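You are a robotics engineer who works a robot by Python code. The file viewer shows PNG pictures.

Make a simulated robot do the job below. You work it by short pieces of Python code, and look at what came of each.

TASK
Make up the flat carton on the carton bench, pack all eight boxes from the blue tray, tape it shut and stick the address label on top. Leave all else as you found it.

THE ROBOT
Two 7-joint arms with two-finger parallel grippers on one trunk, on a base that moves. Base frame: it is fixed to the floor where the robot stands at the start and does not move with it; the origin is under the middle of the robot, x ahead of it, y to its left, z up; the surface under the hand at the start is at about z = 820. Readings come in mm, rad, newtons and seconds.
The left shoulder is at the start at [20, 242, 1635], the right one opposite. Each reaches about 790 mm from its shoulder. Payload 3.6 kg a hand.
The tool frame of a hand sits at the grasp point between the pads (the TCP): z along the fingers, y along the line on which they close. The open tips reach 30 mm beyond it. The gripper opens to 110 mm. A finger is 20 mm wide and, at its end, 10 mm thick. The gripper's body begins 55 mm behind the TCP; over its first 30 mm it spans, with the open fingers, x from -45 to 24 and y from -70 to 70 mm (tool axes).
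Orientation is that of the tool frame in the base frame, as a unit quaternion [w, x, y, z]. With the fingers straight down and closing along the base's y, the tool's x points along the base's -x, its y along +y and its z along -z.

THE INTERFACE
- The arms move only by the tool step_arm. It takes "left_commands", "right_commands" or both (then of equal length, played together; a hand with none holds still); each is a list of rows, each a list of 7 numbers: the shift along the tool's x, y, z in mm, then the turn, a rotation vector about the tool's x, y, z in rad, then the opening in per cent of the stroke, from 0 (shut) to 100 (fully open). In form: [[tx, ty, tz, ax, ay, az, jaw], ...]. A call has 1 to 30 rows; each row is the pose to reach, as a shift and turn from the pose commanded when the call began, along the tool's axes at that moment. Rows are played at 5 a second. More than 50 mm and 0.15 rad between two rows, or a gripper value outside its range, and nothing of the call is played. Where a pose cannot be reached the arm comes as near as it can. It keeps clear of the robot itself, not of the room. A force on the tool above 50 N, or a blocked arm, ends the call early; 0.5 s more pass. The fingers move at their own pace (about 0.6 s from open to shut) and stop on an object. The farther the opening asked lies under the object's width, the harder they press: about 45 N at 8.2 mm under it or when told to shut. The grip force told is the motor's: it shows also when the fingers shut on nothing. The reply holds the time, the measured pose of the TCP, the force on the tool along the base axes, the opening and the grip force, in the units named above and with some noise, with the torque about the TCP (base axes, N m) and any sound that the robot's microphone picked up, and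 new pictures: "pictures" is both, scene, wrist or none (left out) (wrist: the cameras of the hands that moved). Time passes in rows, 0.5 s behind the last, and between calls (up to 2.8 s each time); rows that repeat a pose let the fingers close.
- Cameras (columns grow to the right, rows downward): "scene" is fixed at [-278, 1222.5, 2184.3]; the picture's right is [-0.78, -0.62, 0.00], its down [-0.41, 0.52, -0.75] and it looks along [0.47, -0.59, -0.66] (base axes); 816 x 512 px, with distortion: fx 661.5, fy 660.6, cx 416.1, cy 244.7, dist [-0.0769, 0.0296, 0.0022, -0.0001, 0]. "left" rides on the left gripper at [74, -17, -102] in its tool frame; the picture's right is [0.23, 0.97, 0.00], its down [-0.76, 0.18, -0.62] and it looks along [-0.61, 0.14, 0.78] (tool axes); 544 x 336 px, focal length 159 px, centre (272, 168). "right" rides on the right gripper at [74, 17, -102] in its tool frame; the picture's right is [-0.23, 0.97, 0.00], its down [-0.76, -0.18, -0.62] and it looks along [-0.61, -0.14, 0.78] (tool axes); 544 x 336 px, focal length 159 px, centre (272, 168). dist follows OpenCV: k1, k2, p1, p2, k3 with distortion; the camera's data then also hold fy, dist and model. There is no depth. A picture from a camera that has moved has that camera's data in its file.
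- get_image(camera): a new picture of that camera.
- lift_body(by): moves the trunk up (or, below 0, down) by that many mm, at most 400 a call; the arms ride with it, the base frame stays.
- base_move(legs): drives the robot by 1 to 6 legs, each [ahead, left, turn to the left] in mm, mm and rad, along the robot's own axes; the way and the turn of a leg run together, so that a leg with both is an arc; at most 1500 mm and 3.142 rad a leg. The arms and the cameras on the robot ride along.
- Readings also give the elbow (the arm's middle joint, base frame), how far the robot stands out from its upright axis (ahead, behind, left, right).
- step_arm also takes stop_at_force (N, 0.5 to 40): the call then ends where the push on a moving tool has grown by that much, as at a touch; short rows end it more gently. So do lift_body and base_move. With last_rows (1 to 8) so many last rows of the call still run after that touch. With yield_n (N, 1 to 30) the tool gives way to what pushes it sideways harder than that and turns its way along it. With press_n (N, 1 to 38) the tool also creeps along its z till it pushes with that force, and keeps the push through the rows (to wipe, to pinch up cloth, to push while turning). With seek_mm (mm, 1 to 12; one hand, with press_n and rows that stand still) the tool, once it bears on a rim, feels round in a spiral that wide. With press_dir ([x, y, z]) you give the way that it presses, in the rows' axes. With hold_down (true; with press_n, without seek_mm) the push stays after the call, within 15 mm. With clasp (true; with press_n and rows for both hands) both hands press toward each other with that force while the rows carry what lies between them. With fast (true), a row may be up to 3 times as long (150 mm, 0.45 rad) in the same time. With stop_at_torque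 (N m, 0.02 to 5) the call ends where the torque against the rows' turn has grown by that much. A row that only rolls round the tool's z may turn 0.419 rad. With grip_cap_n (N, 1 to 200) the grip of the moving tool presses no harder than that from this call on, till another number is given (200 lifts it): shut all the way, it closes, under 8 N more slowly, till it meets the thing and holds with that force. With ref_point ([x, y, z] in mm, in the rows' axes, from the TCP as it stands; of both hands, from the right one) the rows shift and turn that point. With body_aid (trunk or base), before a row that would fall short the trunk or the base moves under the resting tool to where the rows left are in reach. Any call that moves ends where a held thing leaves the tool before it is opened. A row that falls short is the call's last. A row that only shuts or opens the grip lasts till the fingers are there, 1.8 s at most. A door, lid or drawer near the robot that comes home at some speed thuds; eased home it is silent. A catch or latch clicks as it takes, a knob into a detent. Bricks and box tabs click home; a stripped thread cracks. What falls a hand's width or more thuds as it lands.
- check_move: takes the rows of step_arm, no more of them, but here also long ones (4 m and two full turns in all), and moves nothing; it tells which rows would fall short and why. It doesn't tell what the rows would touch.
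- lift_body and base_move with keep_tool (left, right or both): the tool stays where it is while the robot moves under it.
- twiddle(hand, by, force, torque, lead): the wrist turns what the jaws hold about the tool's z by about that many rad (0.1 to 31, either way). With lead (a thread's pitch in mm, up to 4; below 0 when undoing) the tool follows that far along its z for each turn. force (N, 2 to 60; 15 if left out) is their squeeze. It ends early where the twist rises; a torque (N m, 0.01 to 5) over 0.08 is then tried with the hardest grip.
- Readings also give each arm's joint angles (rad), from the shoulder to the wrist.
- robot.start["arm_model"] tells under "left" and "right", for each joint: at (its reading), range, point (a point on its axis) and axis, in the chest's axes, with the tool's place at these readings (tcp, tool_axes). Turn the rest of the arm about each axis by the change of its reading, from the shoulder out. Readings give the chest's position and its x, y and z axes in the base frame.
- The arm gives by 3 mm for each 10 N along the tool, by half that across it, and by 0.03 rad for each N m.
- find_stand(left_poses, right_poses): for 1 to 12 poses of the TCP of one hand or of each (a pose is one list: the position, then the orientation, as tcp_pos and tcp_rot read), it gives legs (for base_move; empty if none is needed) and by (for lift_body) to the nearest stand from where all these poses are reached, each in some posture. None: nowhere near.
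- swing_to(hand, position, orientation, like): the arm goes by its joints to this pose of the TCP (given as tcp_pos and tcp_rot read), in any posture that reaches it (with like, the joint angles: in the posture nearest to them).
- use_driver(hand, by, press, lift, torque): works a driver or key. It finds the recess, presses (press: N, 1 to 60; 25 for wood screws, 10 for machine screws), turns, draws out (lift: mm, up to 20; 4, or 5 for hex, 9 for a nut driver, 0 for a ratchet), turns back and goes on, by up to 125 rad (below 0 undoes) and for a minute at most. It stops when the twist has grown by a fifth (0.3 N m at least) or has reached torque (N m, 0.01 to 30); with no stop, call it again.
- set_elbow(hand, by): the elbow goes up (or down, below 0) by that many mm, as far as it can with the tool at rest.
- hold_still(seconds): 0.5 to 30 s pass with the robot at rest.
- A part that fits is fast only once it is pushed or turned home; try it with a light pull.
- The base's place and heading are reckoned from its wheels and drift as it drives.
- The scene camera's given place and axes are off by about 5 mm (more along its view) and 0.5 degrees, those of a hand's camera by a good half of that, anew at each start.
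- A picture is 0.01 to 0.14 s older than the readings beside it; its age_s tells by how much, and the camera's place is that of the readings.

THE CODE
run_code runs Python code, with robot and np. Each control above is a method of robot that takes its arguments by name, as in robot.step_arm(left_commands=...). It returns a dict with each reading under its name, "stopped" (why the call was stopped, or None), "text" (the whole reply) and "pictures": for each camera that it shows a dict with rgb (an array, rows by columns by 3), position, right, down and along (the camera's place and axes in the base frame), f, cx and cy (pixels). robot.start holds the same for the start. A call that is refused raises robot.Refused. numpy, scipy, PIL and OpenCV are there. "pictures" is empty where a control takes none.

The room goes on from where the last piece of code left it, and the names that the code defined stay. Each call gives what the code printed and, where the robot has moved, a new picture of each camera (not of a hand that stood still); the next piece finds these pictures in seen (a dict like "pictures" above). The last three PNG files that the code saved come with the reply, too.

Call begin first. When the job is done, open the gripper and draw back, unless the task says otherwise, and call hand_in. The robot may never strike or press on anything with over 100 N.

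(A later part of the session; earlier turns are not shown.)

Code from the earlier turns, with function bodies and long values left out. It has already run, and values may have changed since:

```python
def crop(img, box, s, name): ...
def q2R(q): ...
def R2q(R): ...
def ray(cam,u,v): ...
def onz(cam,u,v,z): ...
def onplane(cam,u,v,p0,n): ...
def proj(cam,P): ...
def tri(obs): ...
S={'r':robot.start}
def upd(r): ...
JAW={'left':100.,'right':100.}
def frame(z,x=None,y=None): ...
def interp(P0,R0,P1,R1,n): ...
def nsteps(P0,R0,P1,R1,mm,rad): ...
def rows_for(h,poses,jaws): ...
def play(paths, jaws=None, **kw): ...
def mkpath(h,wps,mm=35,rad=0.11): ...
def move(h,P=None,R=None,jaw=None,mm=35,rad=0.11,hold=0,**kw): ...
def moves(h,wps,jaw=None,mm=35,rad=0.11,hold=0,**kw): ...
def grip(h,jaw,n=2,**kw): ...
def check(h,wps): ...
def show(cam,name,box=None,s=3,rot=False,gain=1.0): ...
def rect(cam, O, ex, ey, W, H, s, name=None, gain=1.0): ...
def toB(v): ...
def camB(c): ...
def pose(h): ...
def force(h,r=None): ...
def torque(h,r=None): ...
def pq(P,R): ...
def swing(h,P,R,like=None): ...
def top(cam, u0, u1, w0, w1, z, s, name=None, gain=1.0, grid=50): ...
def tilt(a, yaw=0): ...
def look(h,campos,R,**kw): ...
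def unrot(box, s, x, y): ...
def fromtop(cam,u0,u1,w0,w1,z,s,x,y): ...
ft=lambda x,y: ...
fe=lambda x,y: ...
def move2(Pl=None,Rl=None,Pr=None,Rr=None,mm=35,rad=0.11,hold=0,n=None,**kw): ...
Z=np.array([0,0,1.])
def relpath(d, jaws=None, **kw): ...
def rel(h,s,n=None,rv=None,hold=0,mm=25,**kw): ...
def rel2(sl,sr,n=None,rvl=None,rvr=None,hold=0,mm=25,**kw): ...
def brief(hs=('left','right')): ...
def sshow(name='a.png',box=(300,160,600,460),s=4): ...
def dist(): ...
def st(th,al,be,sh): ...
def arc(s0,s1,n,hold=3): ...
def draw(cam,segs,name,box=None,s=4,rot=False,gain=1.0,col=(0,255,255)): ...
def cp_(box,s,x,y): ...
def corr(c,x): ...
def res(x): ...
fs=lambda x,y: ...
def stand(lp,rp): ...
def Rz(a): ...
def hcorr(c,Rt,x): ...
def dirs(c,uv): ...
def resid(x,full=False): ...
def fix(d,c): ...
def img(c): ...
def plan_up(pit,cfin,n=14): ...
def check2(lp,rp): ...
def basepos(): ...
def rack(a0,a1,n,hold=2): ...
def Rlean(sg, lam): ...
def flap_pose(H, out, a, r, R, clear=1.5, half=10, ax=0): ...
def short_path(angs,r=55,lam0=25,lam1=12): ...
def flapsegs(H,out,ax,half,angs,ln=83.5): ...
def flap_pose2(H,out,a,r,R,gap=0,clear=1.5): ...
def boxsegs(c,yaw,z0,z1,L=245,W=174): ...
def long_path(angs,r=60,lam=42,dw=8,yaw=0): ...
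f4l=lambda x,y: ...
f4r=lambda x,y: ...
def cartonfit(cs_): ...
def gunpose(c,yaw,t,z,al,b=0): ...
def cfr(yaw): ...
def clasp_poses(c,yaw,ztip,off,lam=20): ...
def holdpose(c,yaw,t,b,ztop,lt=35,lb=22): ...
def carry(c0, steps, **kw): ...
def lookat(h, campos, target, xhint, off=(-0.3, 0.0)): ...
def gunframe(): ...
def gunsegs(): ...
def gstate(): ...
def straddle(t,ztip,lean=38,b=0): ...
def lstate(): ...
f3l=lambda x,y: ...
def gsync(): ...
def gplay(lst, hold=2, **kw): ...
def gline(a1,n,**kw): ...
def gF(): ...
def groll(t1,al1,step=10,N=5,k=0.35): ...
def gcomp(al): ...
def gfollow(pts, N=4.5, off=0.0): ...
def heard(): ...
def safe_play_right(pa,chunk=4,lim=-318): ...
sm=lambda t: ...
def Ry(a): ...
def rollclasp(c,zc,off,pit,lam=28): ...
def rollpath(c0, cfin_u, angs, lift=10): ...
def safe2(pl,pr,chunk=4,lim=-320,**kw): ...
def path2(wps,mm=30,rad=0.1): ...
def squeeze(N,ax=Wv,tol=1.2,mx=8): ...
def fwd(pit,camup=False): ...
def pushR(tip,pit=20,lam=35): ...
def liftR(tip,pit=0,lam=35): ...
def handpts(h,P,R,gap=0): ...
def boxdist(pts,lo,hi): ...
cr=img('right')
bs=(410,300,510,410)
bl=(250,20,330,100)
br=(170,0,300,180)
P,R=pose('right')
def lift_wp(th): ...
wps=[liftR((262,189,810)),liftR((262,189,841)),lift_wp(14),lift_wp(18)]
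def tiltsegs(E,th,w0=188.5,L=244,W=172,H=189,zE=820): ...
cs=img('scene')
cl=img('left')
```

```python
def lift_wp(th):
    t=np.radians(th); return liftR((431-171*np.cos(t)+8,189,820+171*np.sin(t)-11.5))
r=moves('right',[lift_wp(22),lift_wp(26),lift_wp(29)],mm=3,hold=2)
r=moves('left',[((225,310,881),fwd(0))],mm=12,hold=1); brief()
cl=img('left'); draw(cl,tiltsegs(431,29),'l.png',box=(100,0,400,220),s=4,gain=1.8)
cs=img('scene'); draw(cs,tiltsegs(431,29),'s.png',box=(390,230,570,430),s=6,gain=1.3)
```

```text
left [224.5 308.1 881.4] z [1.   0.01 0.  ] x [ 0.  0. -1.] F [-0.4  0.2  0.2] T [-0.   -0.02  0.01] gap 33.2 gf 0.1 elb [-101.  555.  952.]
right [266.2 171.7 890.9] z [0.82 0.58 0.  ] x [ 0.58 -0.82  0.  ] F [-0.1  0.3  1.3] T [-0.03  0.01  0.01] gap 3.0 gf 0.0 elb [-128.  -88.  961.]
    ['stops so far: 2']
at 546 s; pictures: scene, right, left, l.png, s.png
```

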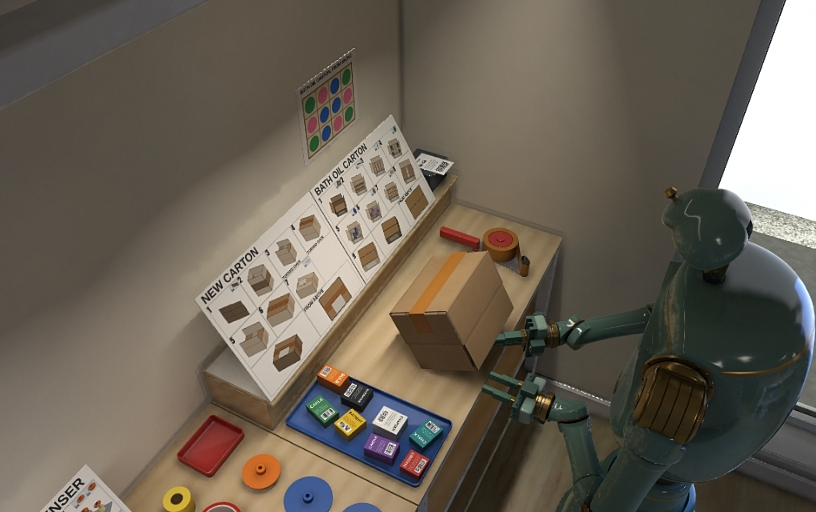

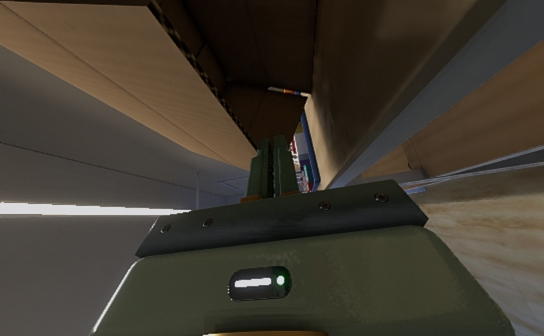

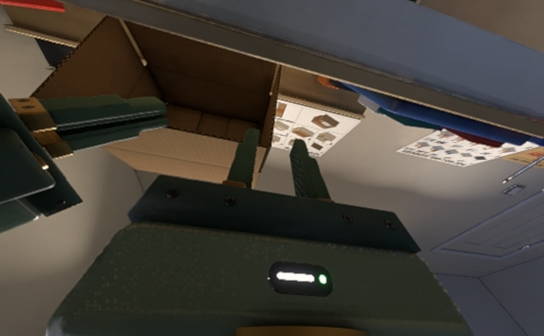

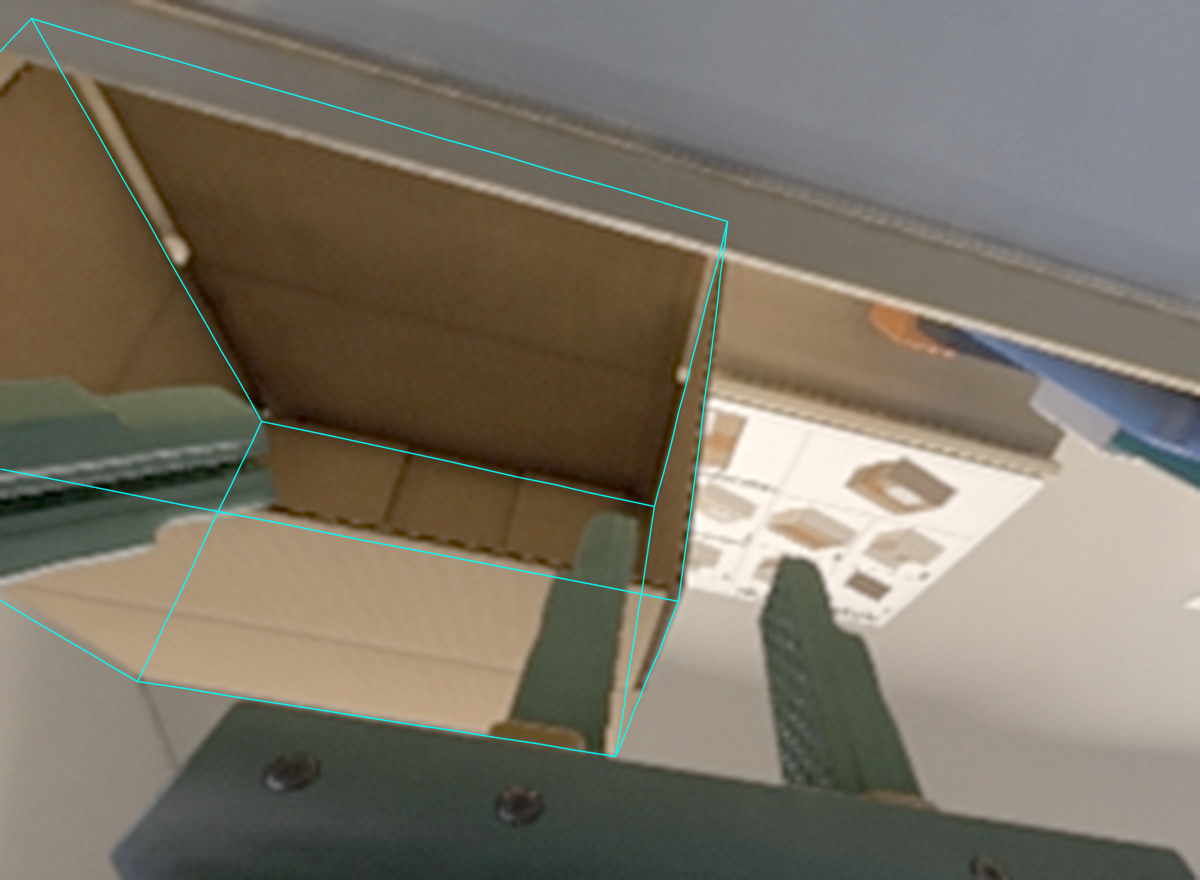

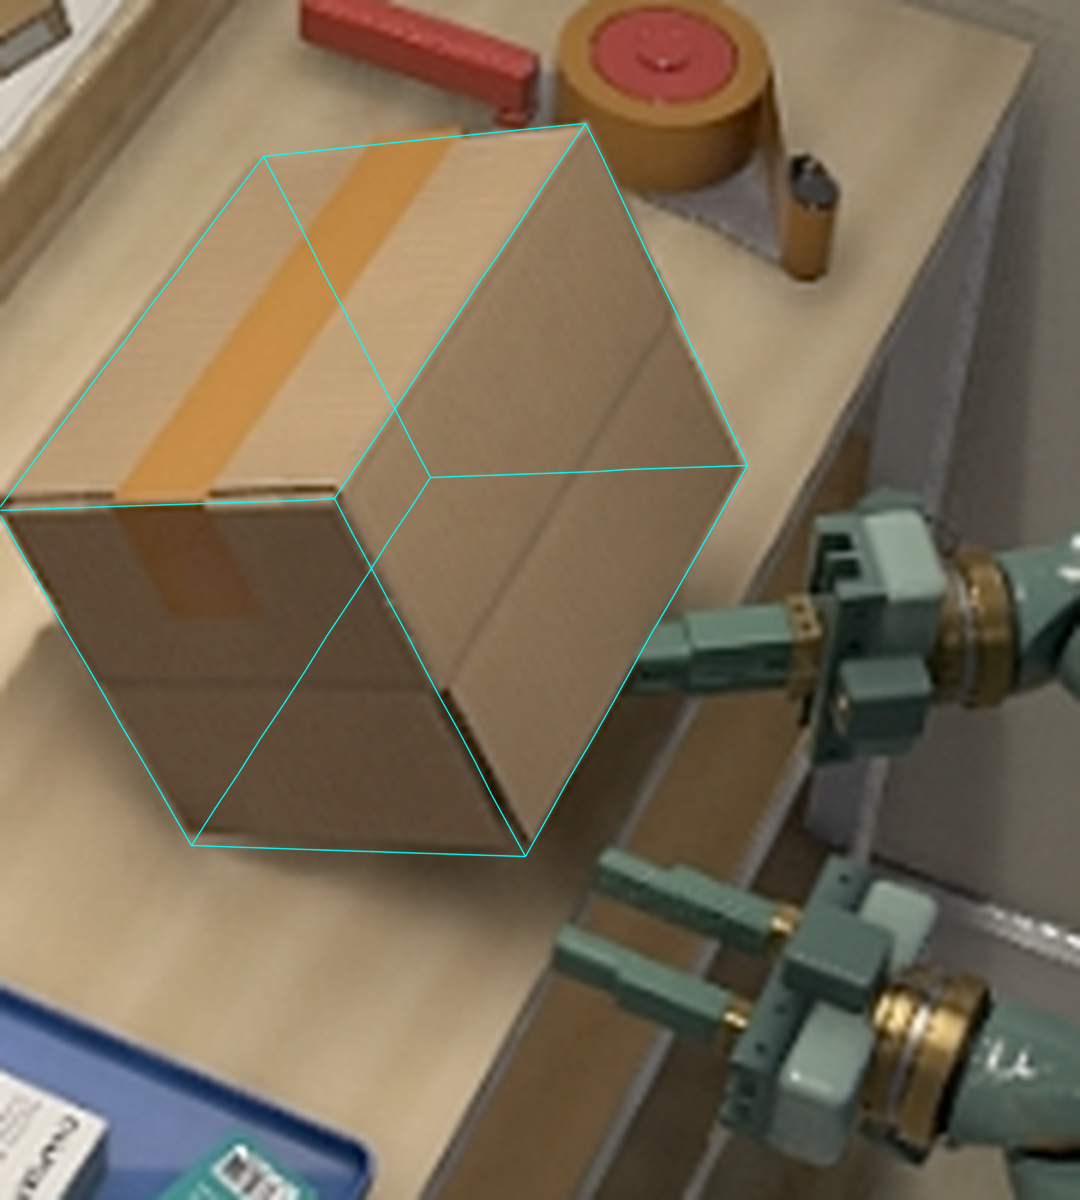

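```python
r=moves('left',[((325,309.5,881),fwd(0))],mm=7,hold=2); brief('left')
cs=img('scene'); draw(cs,tiltsegs(431,29),'s.png',box=(380,230,570,430),s=6,gain=1.3)
r=grip('left',12,n=2); r=grip('left',0,n=4,grip_cap_n=35); brief()
cs=img('scene'); draw(cs,tiltsegs(431,29),'s2.png',box=(380,230,570,430),s=6,gain=1.3)
```

```text
left [324.3 310.2 878.4] z [ 1. -0.  0.] x [ 0.  0. -1.] F [-0.4  0.5 -0.1] T [0.   0.01 0.01] gap 33.2 gf 0.0 elb [-33. 531. 966.]
    ['stops so far: 2']
left [324.9 309.  880.6] z [ 1.  0. -0.] x [-0.  0. -1.] F [-0.2  0.2  0.1] T [-0.01  0.02  0.02] gap 2.6 gf 32.6 elb [-33. 529. 964.]
right [266.2 171.9 891. ] z [0.82 0.57 0.  ] x [ 0.57 -0.82  0.  ] F [ 0.1  0.2 -0.3] T [-0.01  0.    0.01] gap 3.0 gf 0.1 elb [-128.  -88.  961.]
    ['stops so far: 2']
at 552 s; pictures: scene, left, s.png, s2.png
```

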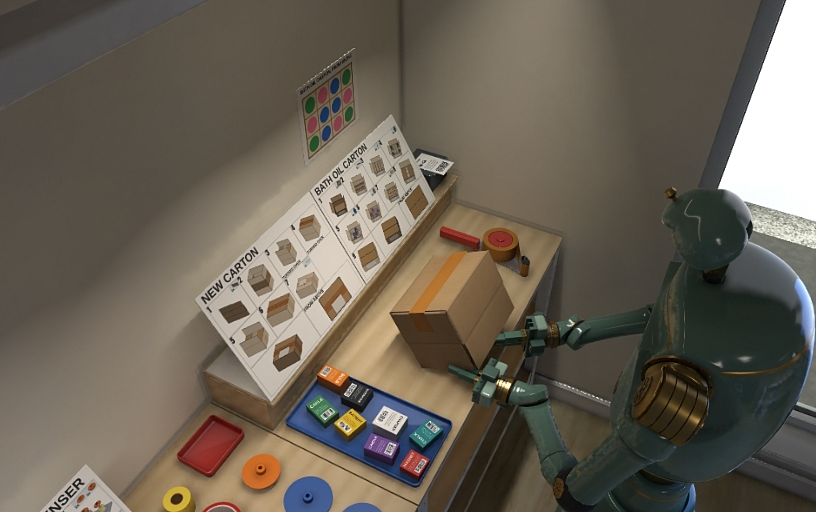

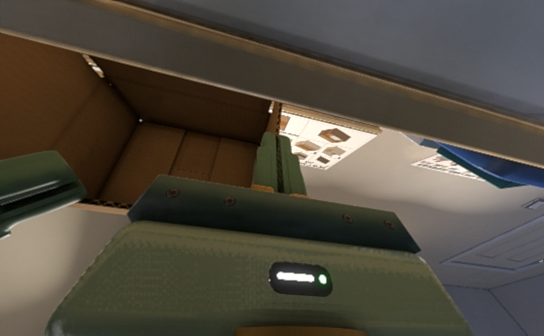

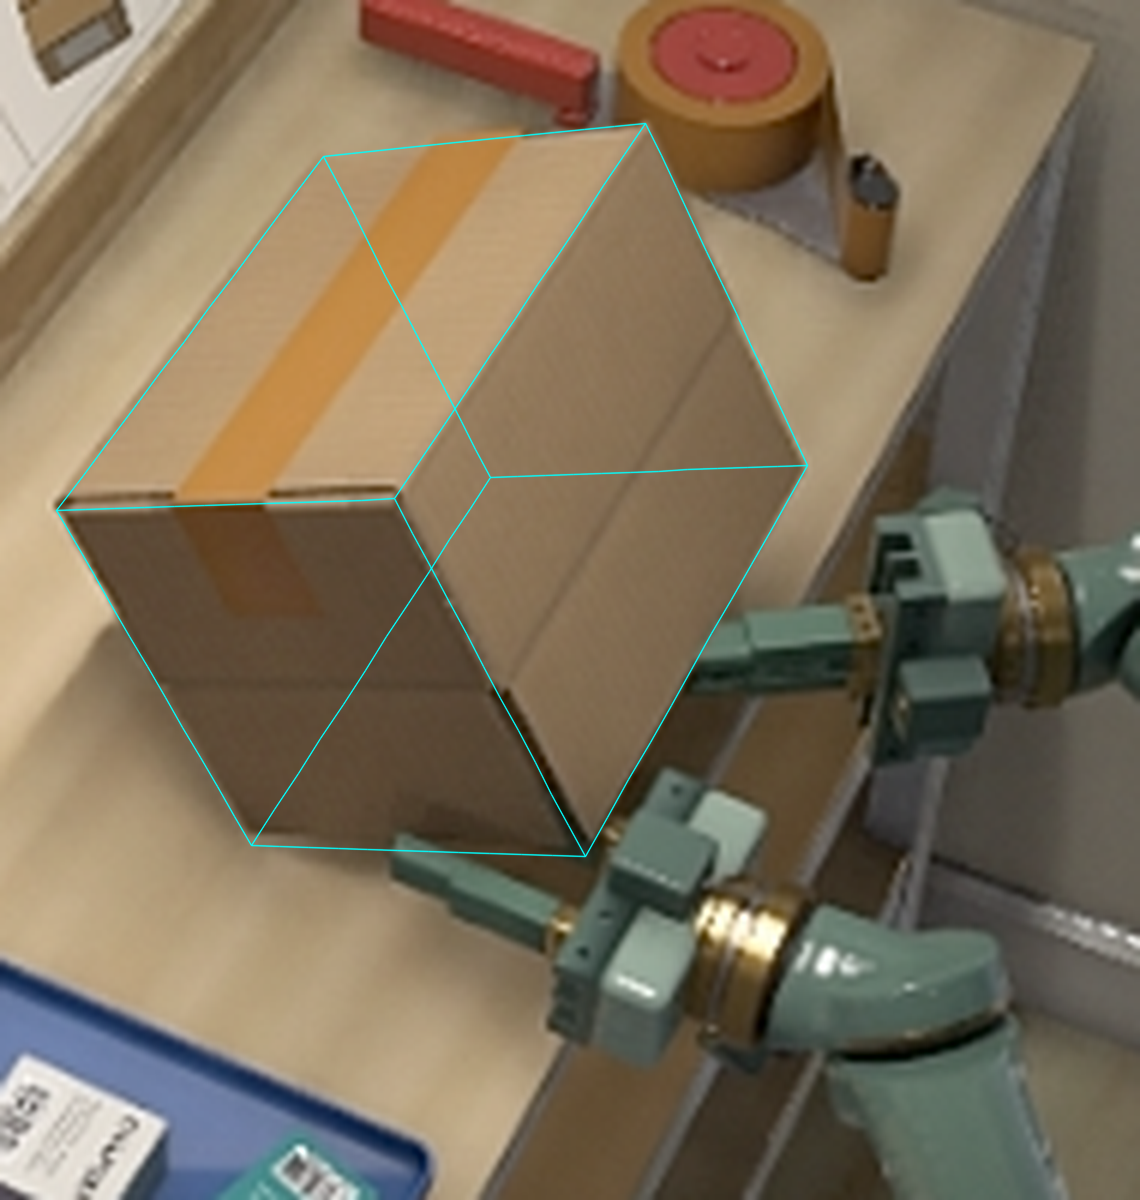

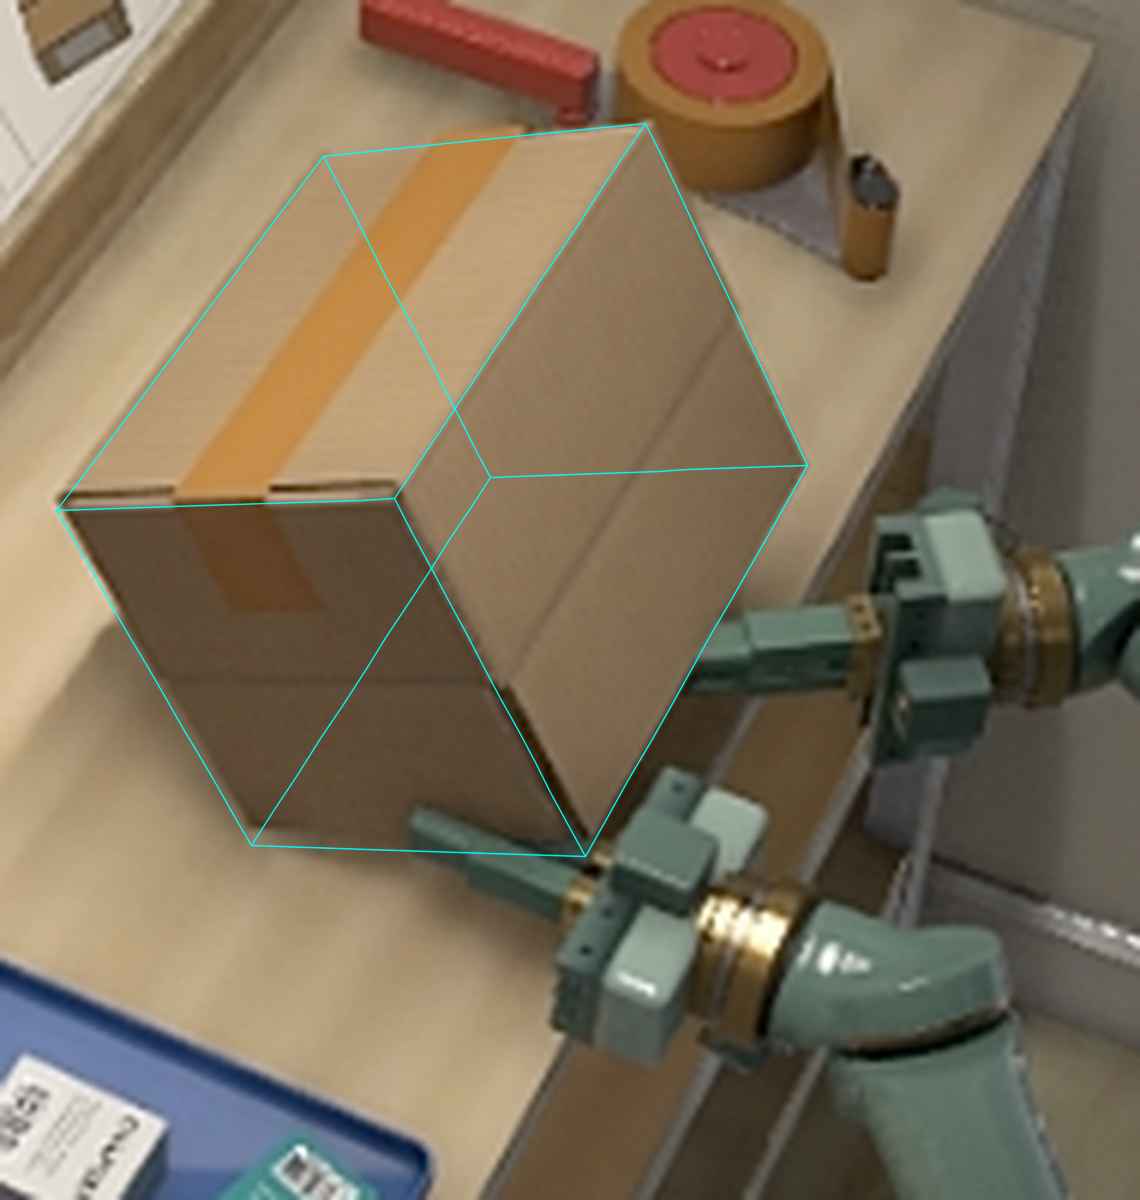

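```python
rel('right',[0,0,-7],n=2,hold=2)
cs=img('scene'); draw(cs,tiltsegs(431,29,187.5),'s.png',box=(380,230,570,430),s=5,gain=1.3)
rel('right',[-55,-10,0],n=4)
JAW['right']=30
wps=[((200,110,885),pushR((0,0,0),3,20)[1]),((205,67,885),fwd(2)),((225,67,881),fwd(0))]
print(check('right',wps+[((325,67,881),fwd(0))]))
pa=mkpath('right',wps,25,0.1)
print('clear',min(boxdist(handpts('right',P,R,30),(275,60,815),(532,314,1100)) for P,R in pa).round(1), min(np.linalg.norm(handpts('left',*pose('left'))[:,None]-handpts('right',*b,30)[None],axis=2).min() for b in pa))
ok=safe_play_right(pa,chunk=6); brief()
cr=img('right'); draw(cr,tiltsegs(431,29,187.5),'r.png',box=(140,0,440,220),s=4,gain=1.8)
```

```text
every row is in reach
clear 20.0 71.35688657810155
left [324.7 309.4 879.6] z [ 1. -0. -0.] x [-0.  0. -1.] F [-0.4 -0.  -0.4] T [0.05 0.07 0.04] gap 2.6 gf 33.0 elb [-36. 531. 964.]
right [225.5  66.4 883.1] z [1.   0.01 0.01] x [ 0.01 -0.   -1.  ] F [-1.2  0.6 -0.2] T [0.   0.01 0.03] gap 33.2 gf 0.0 elb [-231.   -1.  961.]
    ['stops so far: 2']
at 560 s; pictures: scene, right, left, s.png, r.png
```

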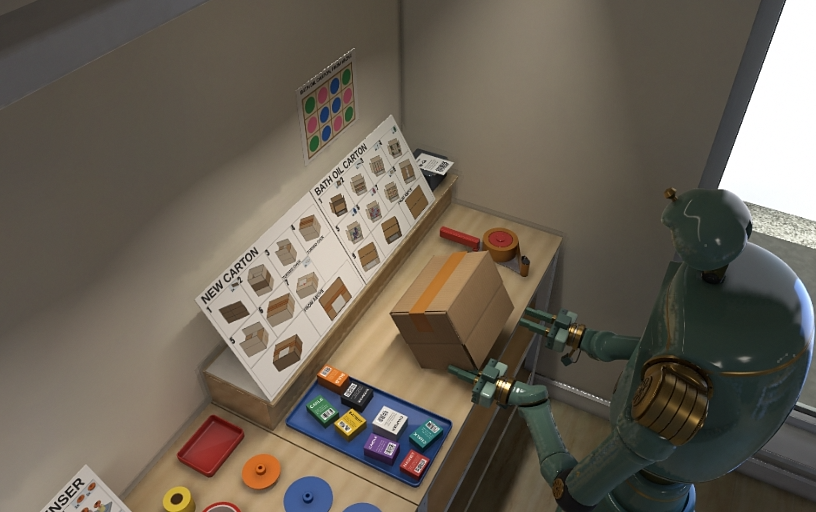

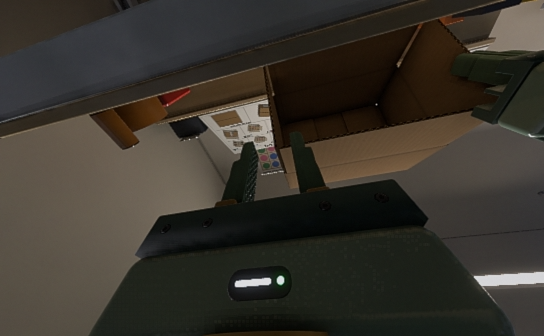

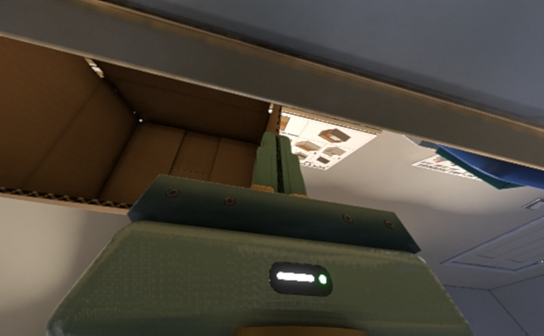

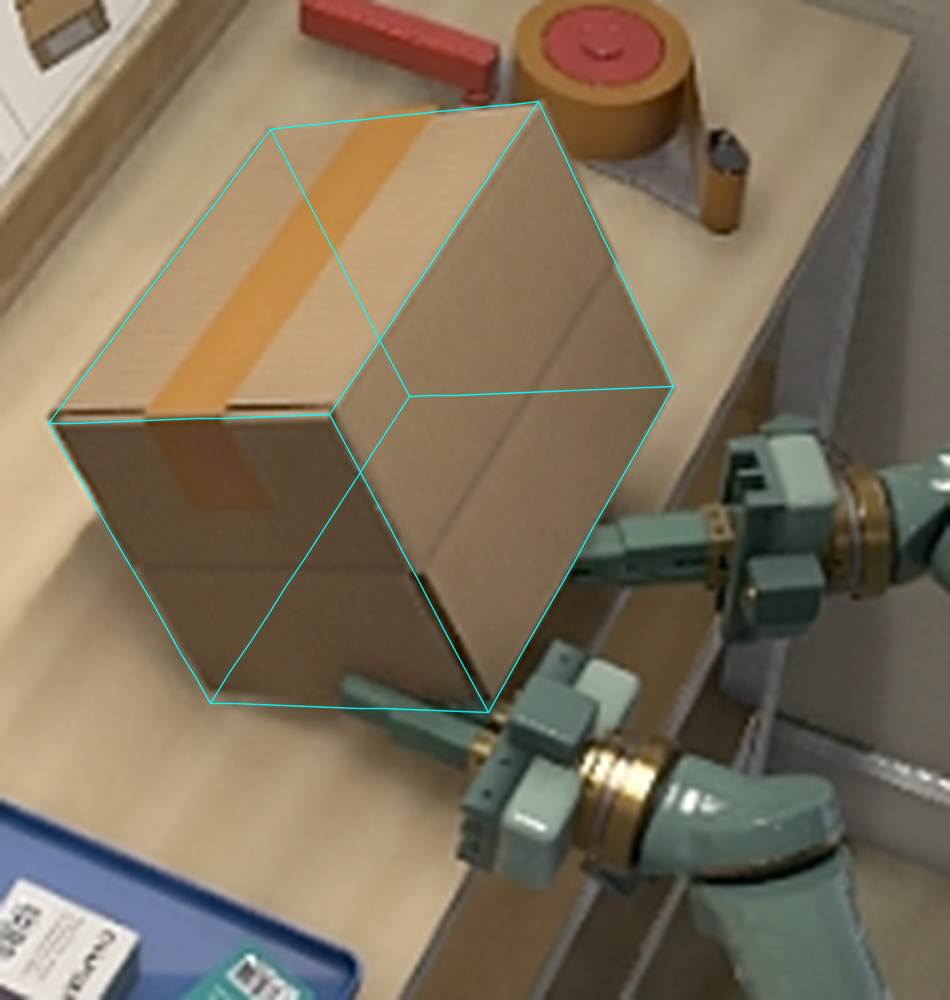

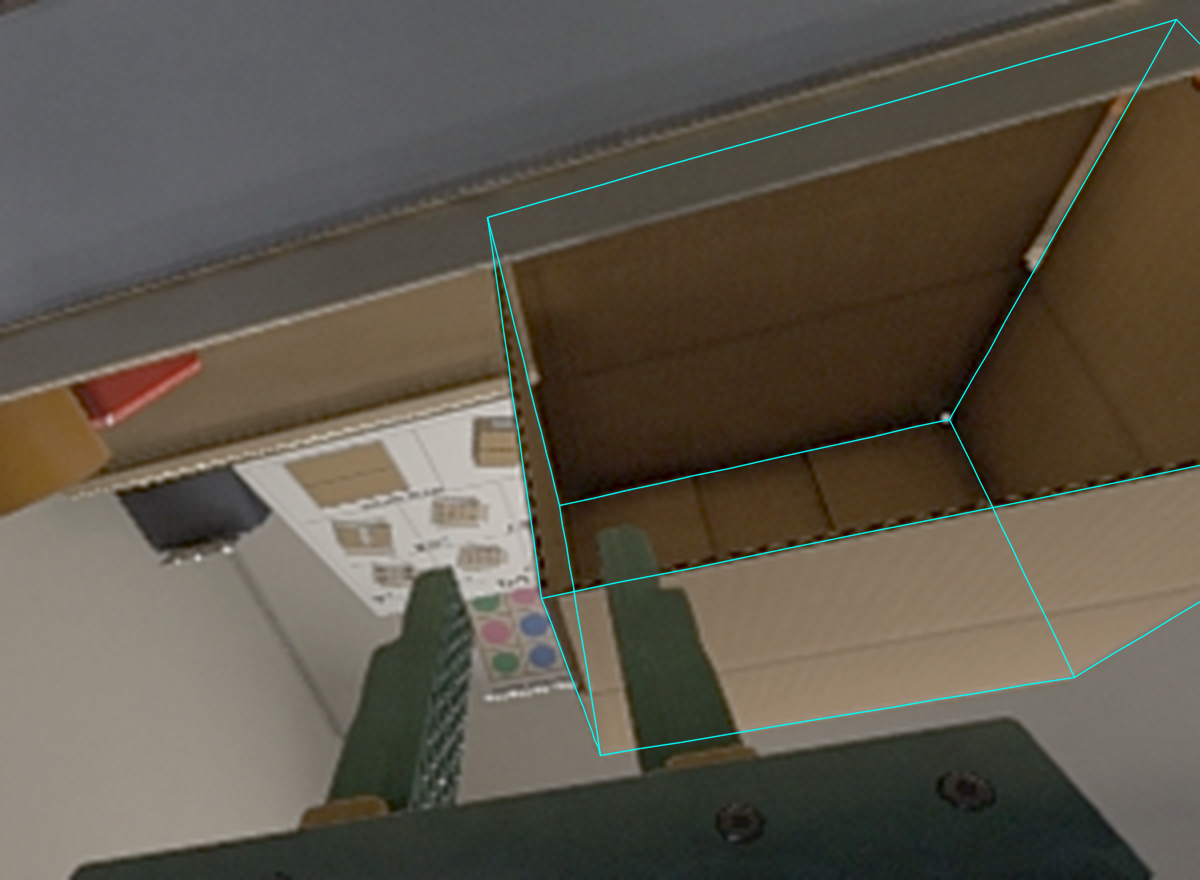

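```python
r=moves('right',[((325,67.5,880),fwd(0))],mm=8,hold=2); brief('right')
r=grip('right',12,n=2); r=grip('right',0,n=4,grip_cap_n=35); brief()
g0=np.array([401.6,188,944.3])
def rollsteps(g0,th0,th1,gfin,n,lift=9):
    st=[(g0+Z*lift*k/2,np.eye(3)) for k in (1,2)]
    for k in range(1,n+1):
        t=sm(k/n)*0.5+0.5*k/n; th=np.radians(th0+(th1-th0)*t); c=g0+(np.array([gfin[0],gfin[1],0])-g0)*t
        c[2]=820+94.5*abs(np.cos(th))+86.5*abs(np.sin(th))+lift
        st.append((c,Ry(th-np.radians(th0))))
    return st
st=rollsteps(g0,29,90,(412,175),22)
def carrypaths(c0,steps):
    return {h:[(np.array(c)+Rk@(pose(h)[0]-c0),Rk@pose(h)[1]) for c,Rk in steps] for h in ('left','right')}
pa=carrypaths(g0,st); print(check2(pa['left'],pa['right']))
print(min(boxdist(handpts('left',P,R),(272,-375,600),(900,900,820)) for P,R in pa['left']))
```

```text
right [324.7  65.8 878.8] z [ 1.   -0.01  0.  ] x [ 0.  0. -1.] F [ 0.1  0.4 -0.5] T [ 0.03  0.06 -0.02] gap 33.2 gf 0.0 elb [-142.   19.  944.]
    ['stops so far: 2']
left [324.9 309.5 879.6] z [ 1. -0. -0.] x [-0.  0. -1.] F [0.1 1.  0.4] T [0.   0.06 0.07] gap 2.6 gf 32.7 elb [-36. 531. 964.]
right [324.8  66.8 878.5] z [ 1. -0.  0.] x [ 0.    0.01 -1.  ] F [-0.4 -1.   0.8] T [ 0.03 -0.04  0.05] gap 2.7 gf 45.2 elb [-144.   18.  943.]
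    ['stops so far: 2']
every row is in reach
37.27998948821664
at 565 s; pictures: scene, right, left
```

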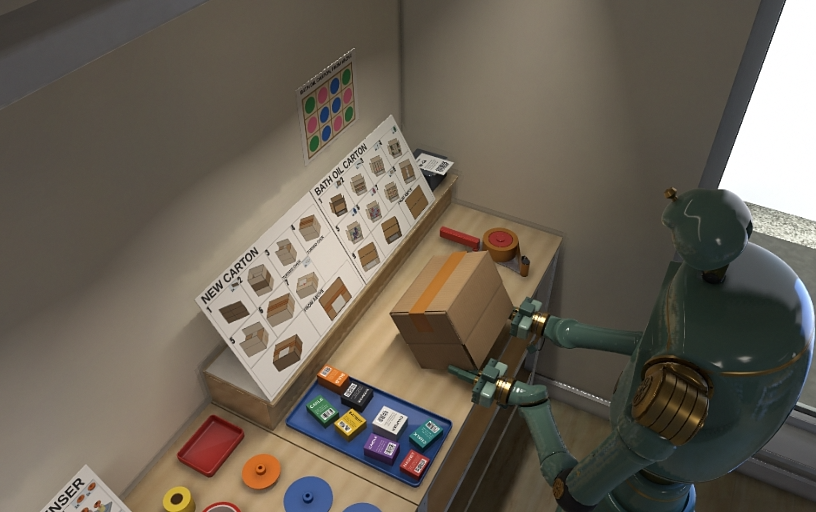

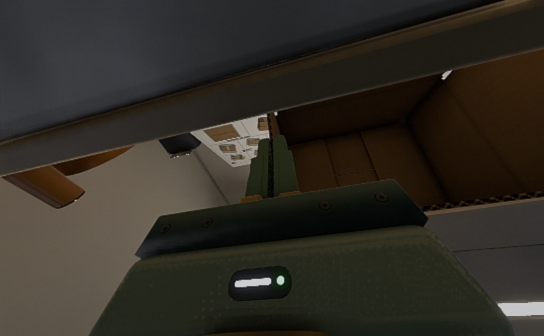

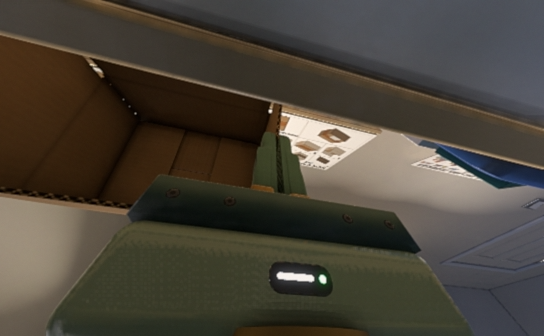

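```python
r=play({h:pa[h][:12] for h in pa}); brief()
cs=img('scene'); show(cs,'s.png',(360,230,570,430),4)
r=play({h:pa[h][12:]+[pa[h][-1]]*2 for h in pa}); brief()
cs=img('scene'); draw(cs,tiltsegs(412-94.5,90,175,zE=829),'s2.png',box=(360,230,570,430),s=5,gain=1.3)
```

```text
left [307.9 305.5 931.1] z [ 0.89  0.   -0.46] x [-0.46  0.   -0.89] F [ 0.4  0.4 -1.5] T [ 0.05  0.07 -0.01] gap 2.6 gf 32.4 elb [-37. 528. 959.]
right [306.   62.1 931.4] z [ 0.89  0.   -0.46] x [-0.46  0.   -0.89] F [-0.3  0.7  0.7] T [0.12 0.09 0.09] gap 2.7 gf 44.4 elb [ -48. -157.  997.]
    ['stops so far: 2']
left [318.5 295.  950.1] z [ 0.49  0.   -0.87] x [-0.87  0.   -0.49] F [ 1.2  0.6 -2.7] T [ 0.15 -0.15  0.13] gap 2.6 gf 33.3 elb [  2. 421. 978.]
right [317.2  54.5 949.3] z [ 0.49 -0.01 -0.87] x [-0.87  0.02 -0.49] F [-1.  -1.5  2.1] T [ 0.28  0.32 -0.01] gap 2.7 gf 45.2 elb [  29. -134. 1020.]
    ['stops so far: 2']
at 572 s; pictures: scene, right, left, s.png, s2.png
```

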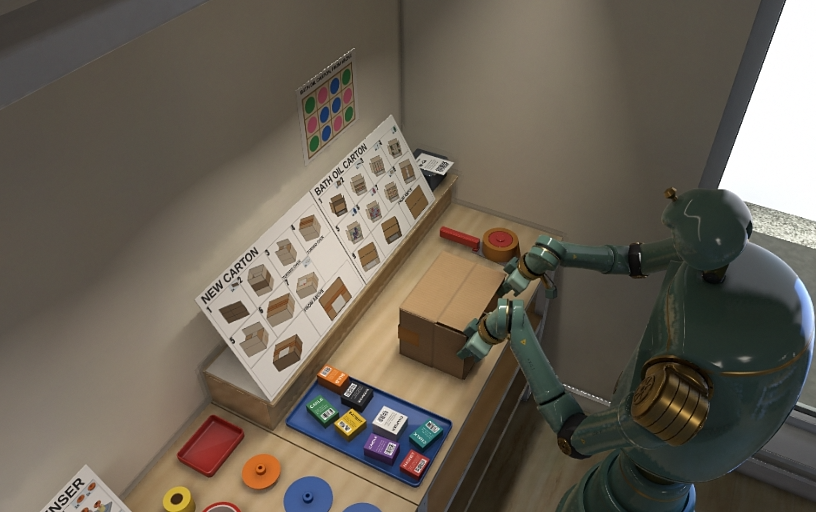

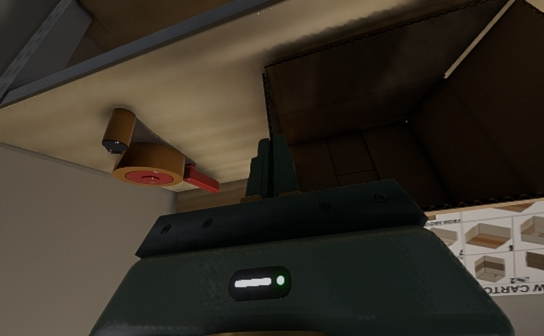

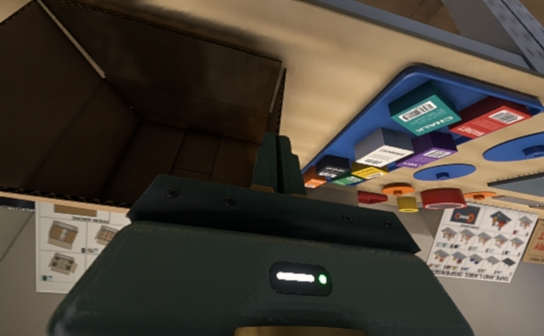

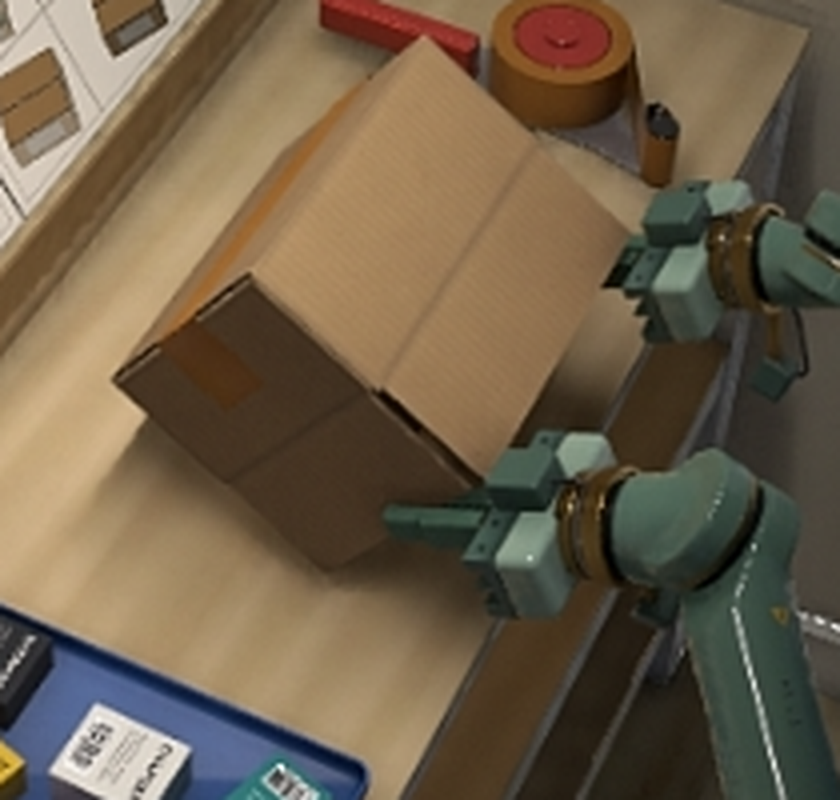

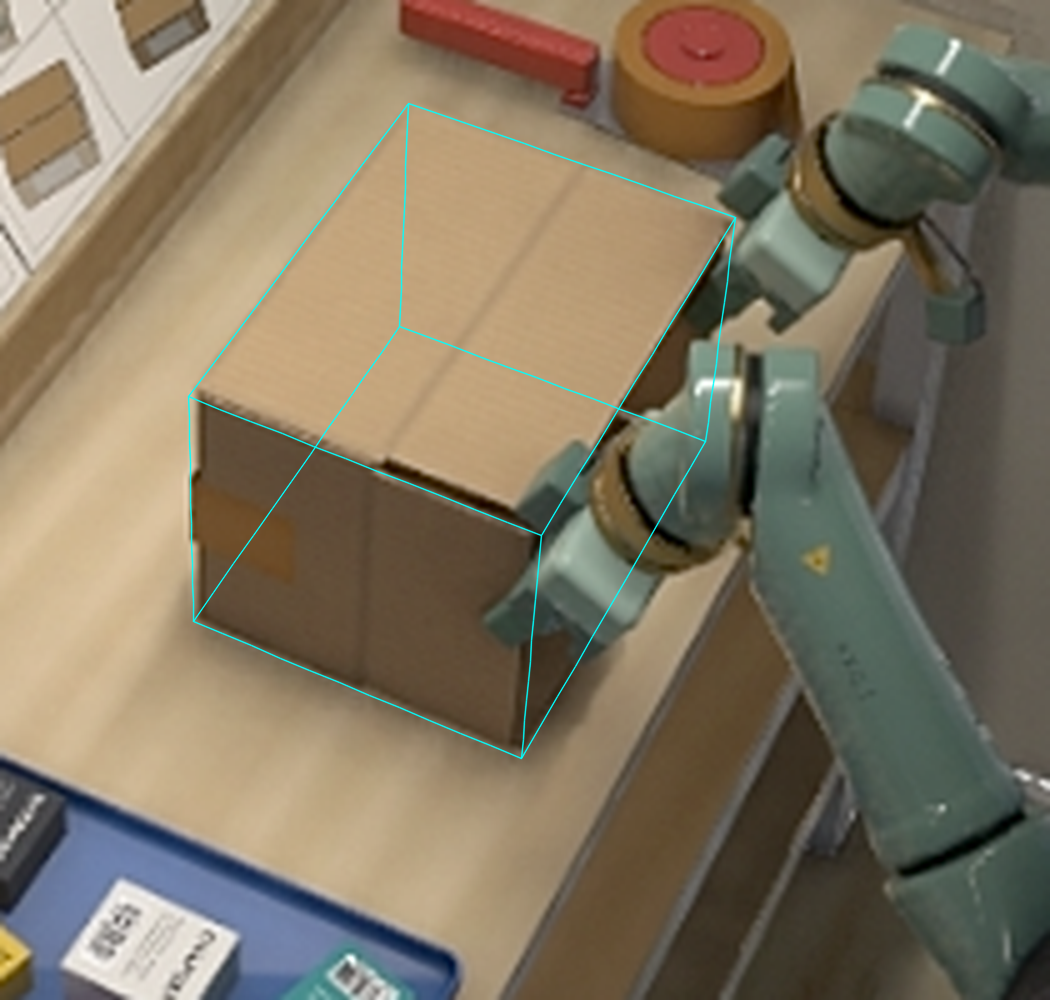

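```python
rel2(-Z*8.5,-Z*8.5,n=4,hold=2); brief()
JAW['left']=JAW['right']=25
rel2(Z*0,Z*0,n=1,hold=3)
wlw=pose('left')[0][1]; wrw=pose('right')[0][1]; print(wlw,wrw)
wps=[{'left':(np.array([305,296,930.]),fwd(50)),'right':(np.array([305,54,930.]),fwd(50))},{'left':(np.array([310,296,908.]),fwd(12)),'right':(np.array([310,54,908.]),fwd(12))},{'left':(np.array([333,296,906.5]),fwd(12)),'right':(np.array([333,54,906.5]),fwd(12))}]
pl,pr=path2(wps,mm=15,rad=0.09)
print([round(boxdist(handpts('left',P,R,27),(317,50,990),(507,300,994))) for P,R in pl], min(boxdist(handpts('left',P,R,27),(272,-375,600),(900,900,820)) for P,R in pl))
print(check2(pl[::2],pr[::2]))
ok=safe2(pl+[pl[-1]],pr+[pr[-1]],chunk=8); brief()
cs=img('scene'); draw(cs,tiltsegs(412-94.5,90,175,zE=820),'s2.png',box=(360,230,570,430),s=5,gain=1.3)
```

```text
left [317.7 296.6 945. ] z [ 0.5  -0.   -0.87] x [-0.87  0.   -0.5 ] F [ 0.3  2.3 -0.8] T [ 0.06 -0.43  0.16] gap 2.6 gf 32.9 elb [ -3. 425. 979.]
right [316.4  55.5 945.3] z [ 0.5  -0.01 -0.87] x [-0.87  0.02 -0.5 ] F [-2.4  0.7  8.7] T [ 0.08 -0.01 -0.01] gap 2.7 gf 45.0 elb [  26. -130. 1020.]
    ['stops so far: 2']
295.20265217425526 55.80605932755862
[16, 12, 15, 19, 23, 28, 34, 39, 45, 51, 58, 48, 40] 49.903570055996056
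every row is in reach
left [333.2 298.8 904.7] z [ 0.98  0.   -0.21] x [-0.21 -0.   -0.98] F [-1.3 -1.3  0.8] T [-0.   -0.02  0.02] gap 27.7 gf 0.0 elb [-33. 525. 964.]
right [333.8  51.9 906.8] z [ 0.98  0.01 -0.21] x [-0.21  0.   -0.98] F [-0.6  0.1  0.4] T [0.01 0.01 0.  ] gap 27.6 gf 0.0 elb [-100.  -96.  964.]
    ['stops so far: 2']
at 579 s; pictures: scene, right, left, s2.png
```

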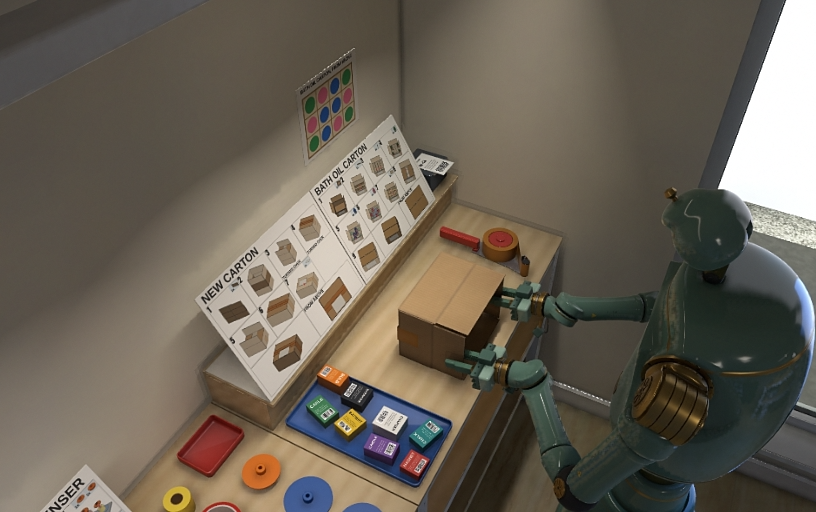

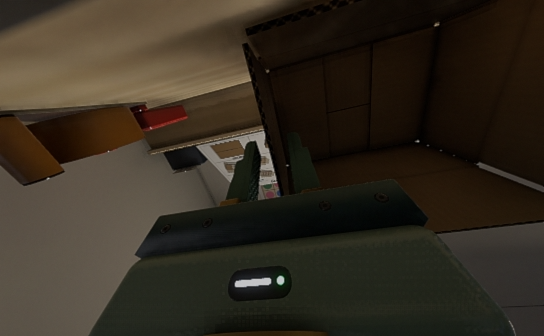

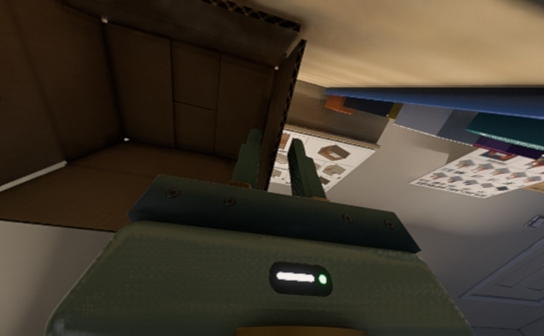

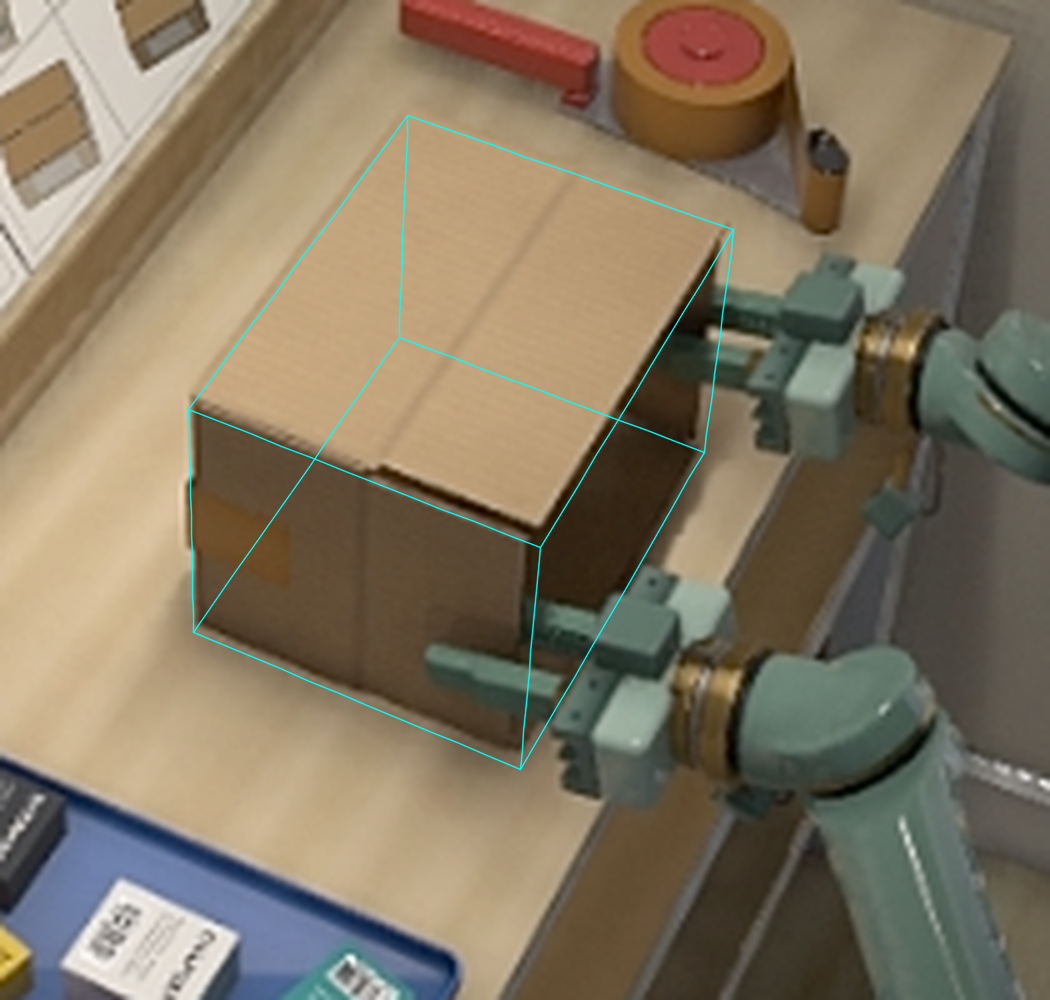

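```python
r=move2((336,294.5,906.5),fwd(12),(336,52.5,906.5),fwd(12),n=2,hold=2)
JAW['left']=JAW['right']=10; rel2(Z*0,Z*0,n=1,hold=1)
JAW['left']=JAW['right']=0; rel2(Z*0,Z*0,n=1,hold=3,grip_cap_n=35); brief()
g0=np.array([415,173.5,906.5])
st=rollsteps(g0,90,180,(362,175),28,lift=12)
pa=carrypaths(g0,st); print(check2(pa['left'],pa['right']))
print(min(boxdist(handpts('left',P,R),(272,-375,600),(900,900,820)) for P,R in pa['left']), np.round([p[0] for p in pa['left'][::4]]))
```

```text
left [338.  293.3 906.8] z [ 0.98  0.01 -0.21] x [-0.21 -0.   -0.98] F [0.8 2.9 0.1] T [0.   0.01 0.2 ] gap 2.4 gf 45.3 elb [-25. 523. 964.]
right [336.2  53.1 905.5] z [ 0.98 -0.01 -0.21] x [-0.21 -0.   -0.98] F [ 0.3 -2.6 -0.4] T [-0.07 -0.04 -0.17] gap 2.5 gf 44.0 elb [-99. -92. 960.]
    ['stops so far: 2']
right hand would fall short: row 16, 17, 18, 19, 20, 21, 22, 23, 24, 25, 26, 27, 28, 29, 30 (row 16: joint 5, 7 at its end (1 is at the shoulder); short by 5.0 mm and 0.052 rad; another posture of the arm reaches the last pose; with body_aid the robot looks for a place from which the rows are in reach)
44.94754824035868 [[ 338.  293.  913.]
 [ 335.  293.  937.]
 [ 331.  294.  968.]
 [ 331.  294.  998.]
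 [ 336.  294. 1018.]
 [ 344.  294. 1024.]
 [ 353.  295. 1018.]
 [ 361.  295. 1006.]]
at 582 s; pictures: scene, right, left
```

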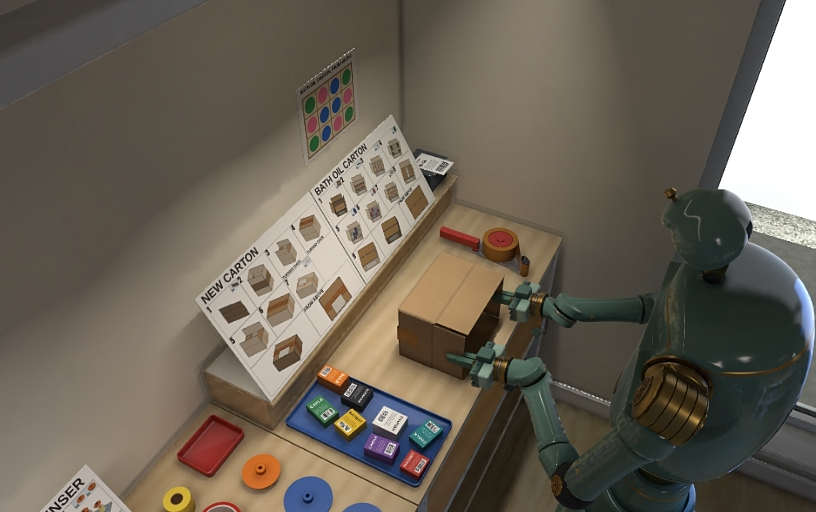

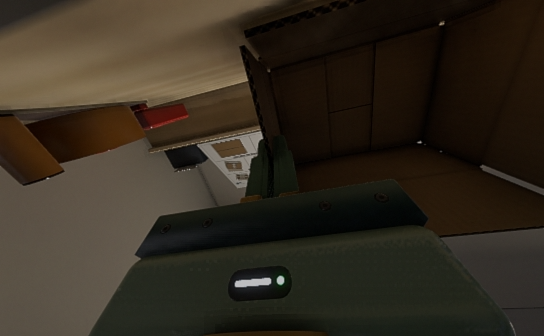

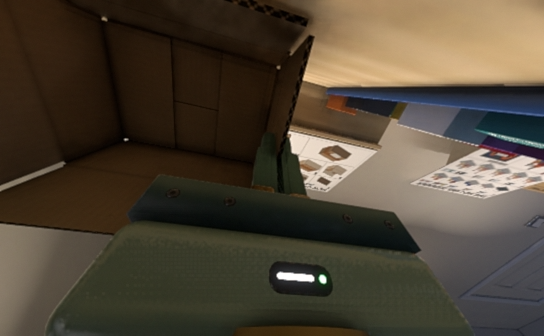

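```python
print(S['r']['left_joint angles'],S['r']['right_joint angles'], basepos())
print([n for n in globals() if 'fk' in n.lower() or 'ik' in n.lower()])
```

```text
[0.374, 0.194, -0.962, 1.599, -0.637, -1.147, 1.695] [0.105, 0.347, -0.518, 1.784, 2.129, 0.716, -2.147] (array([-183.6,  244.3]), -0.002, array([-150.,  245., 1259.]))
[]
at 582 s; pictures: none, as the robot has not moved
```

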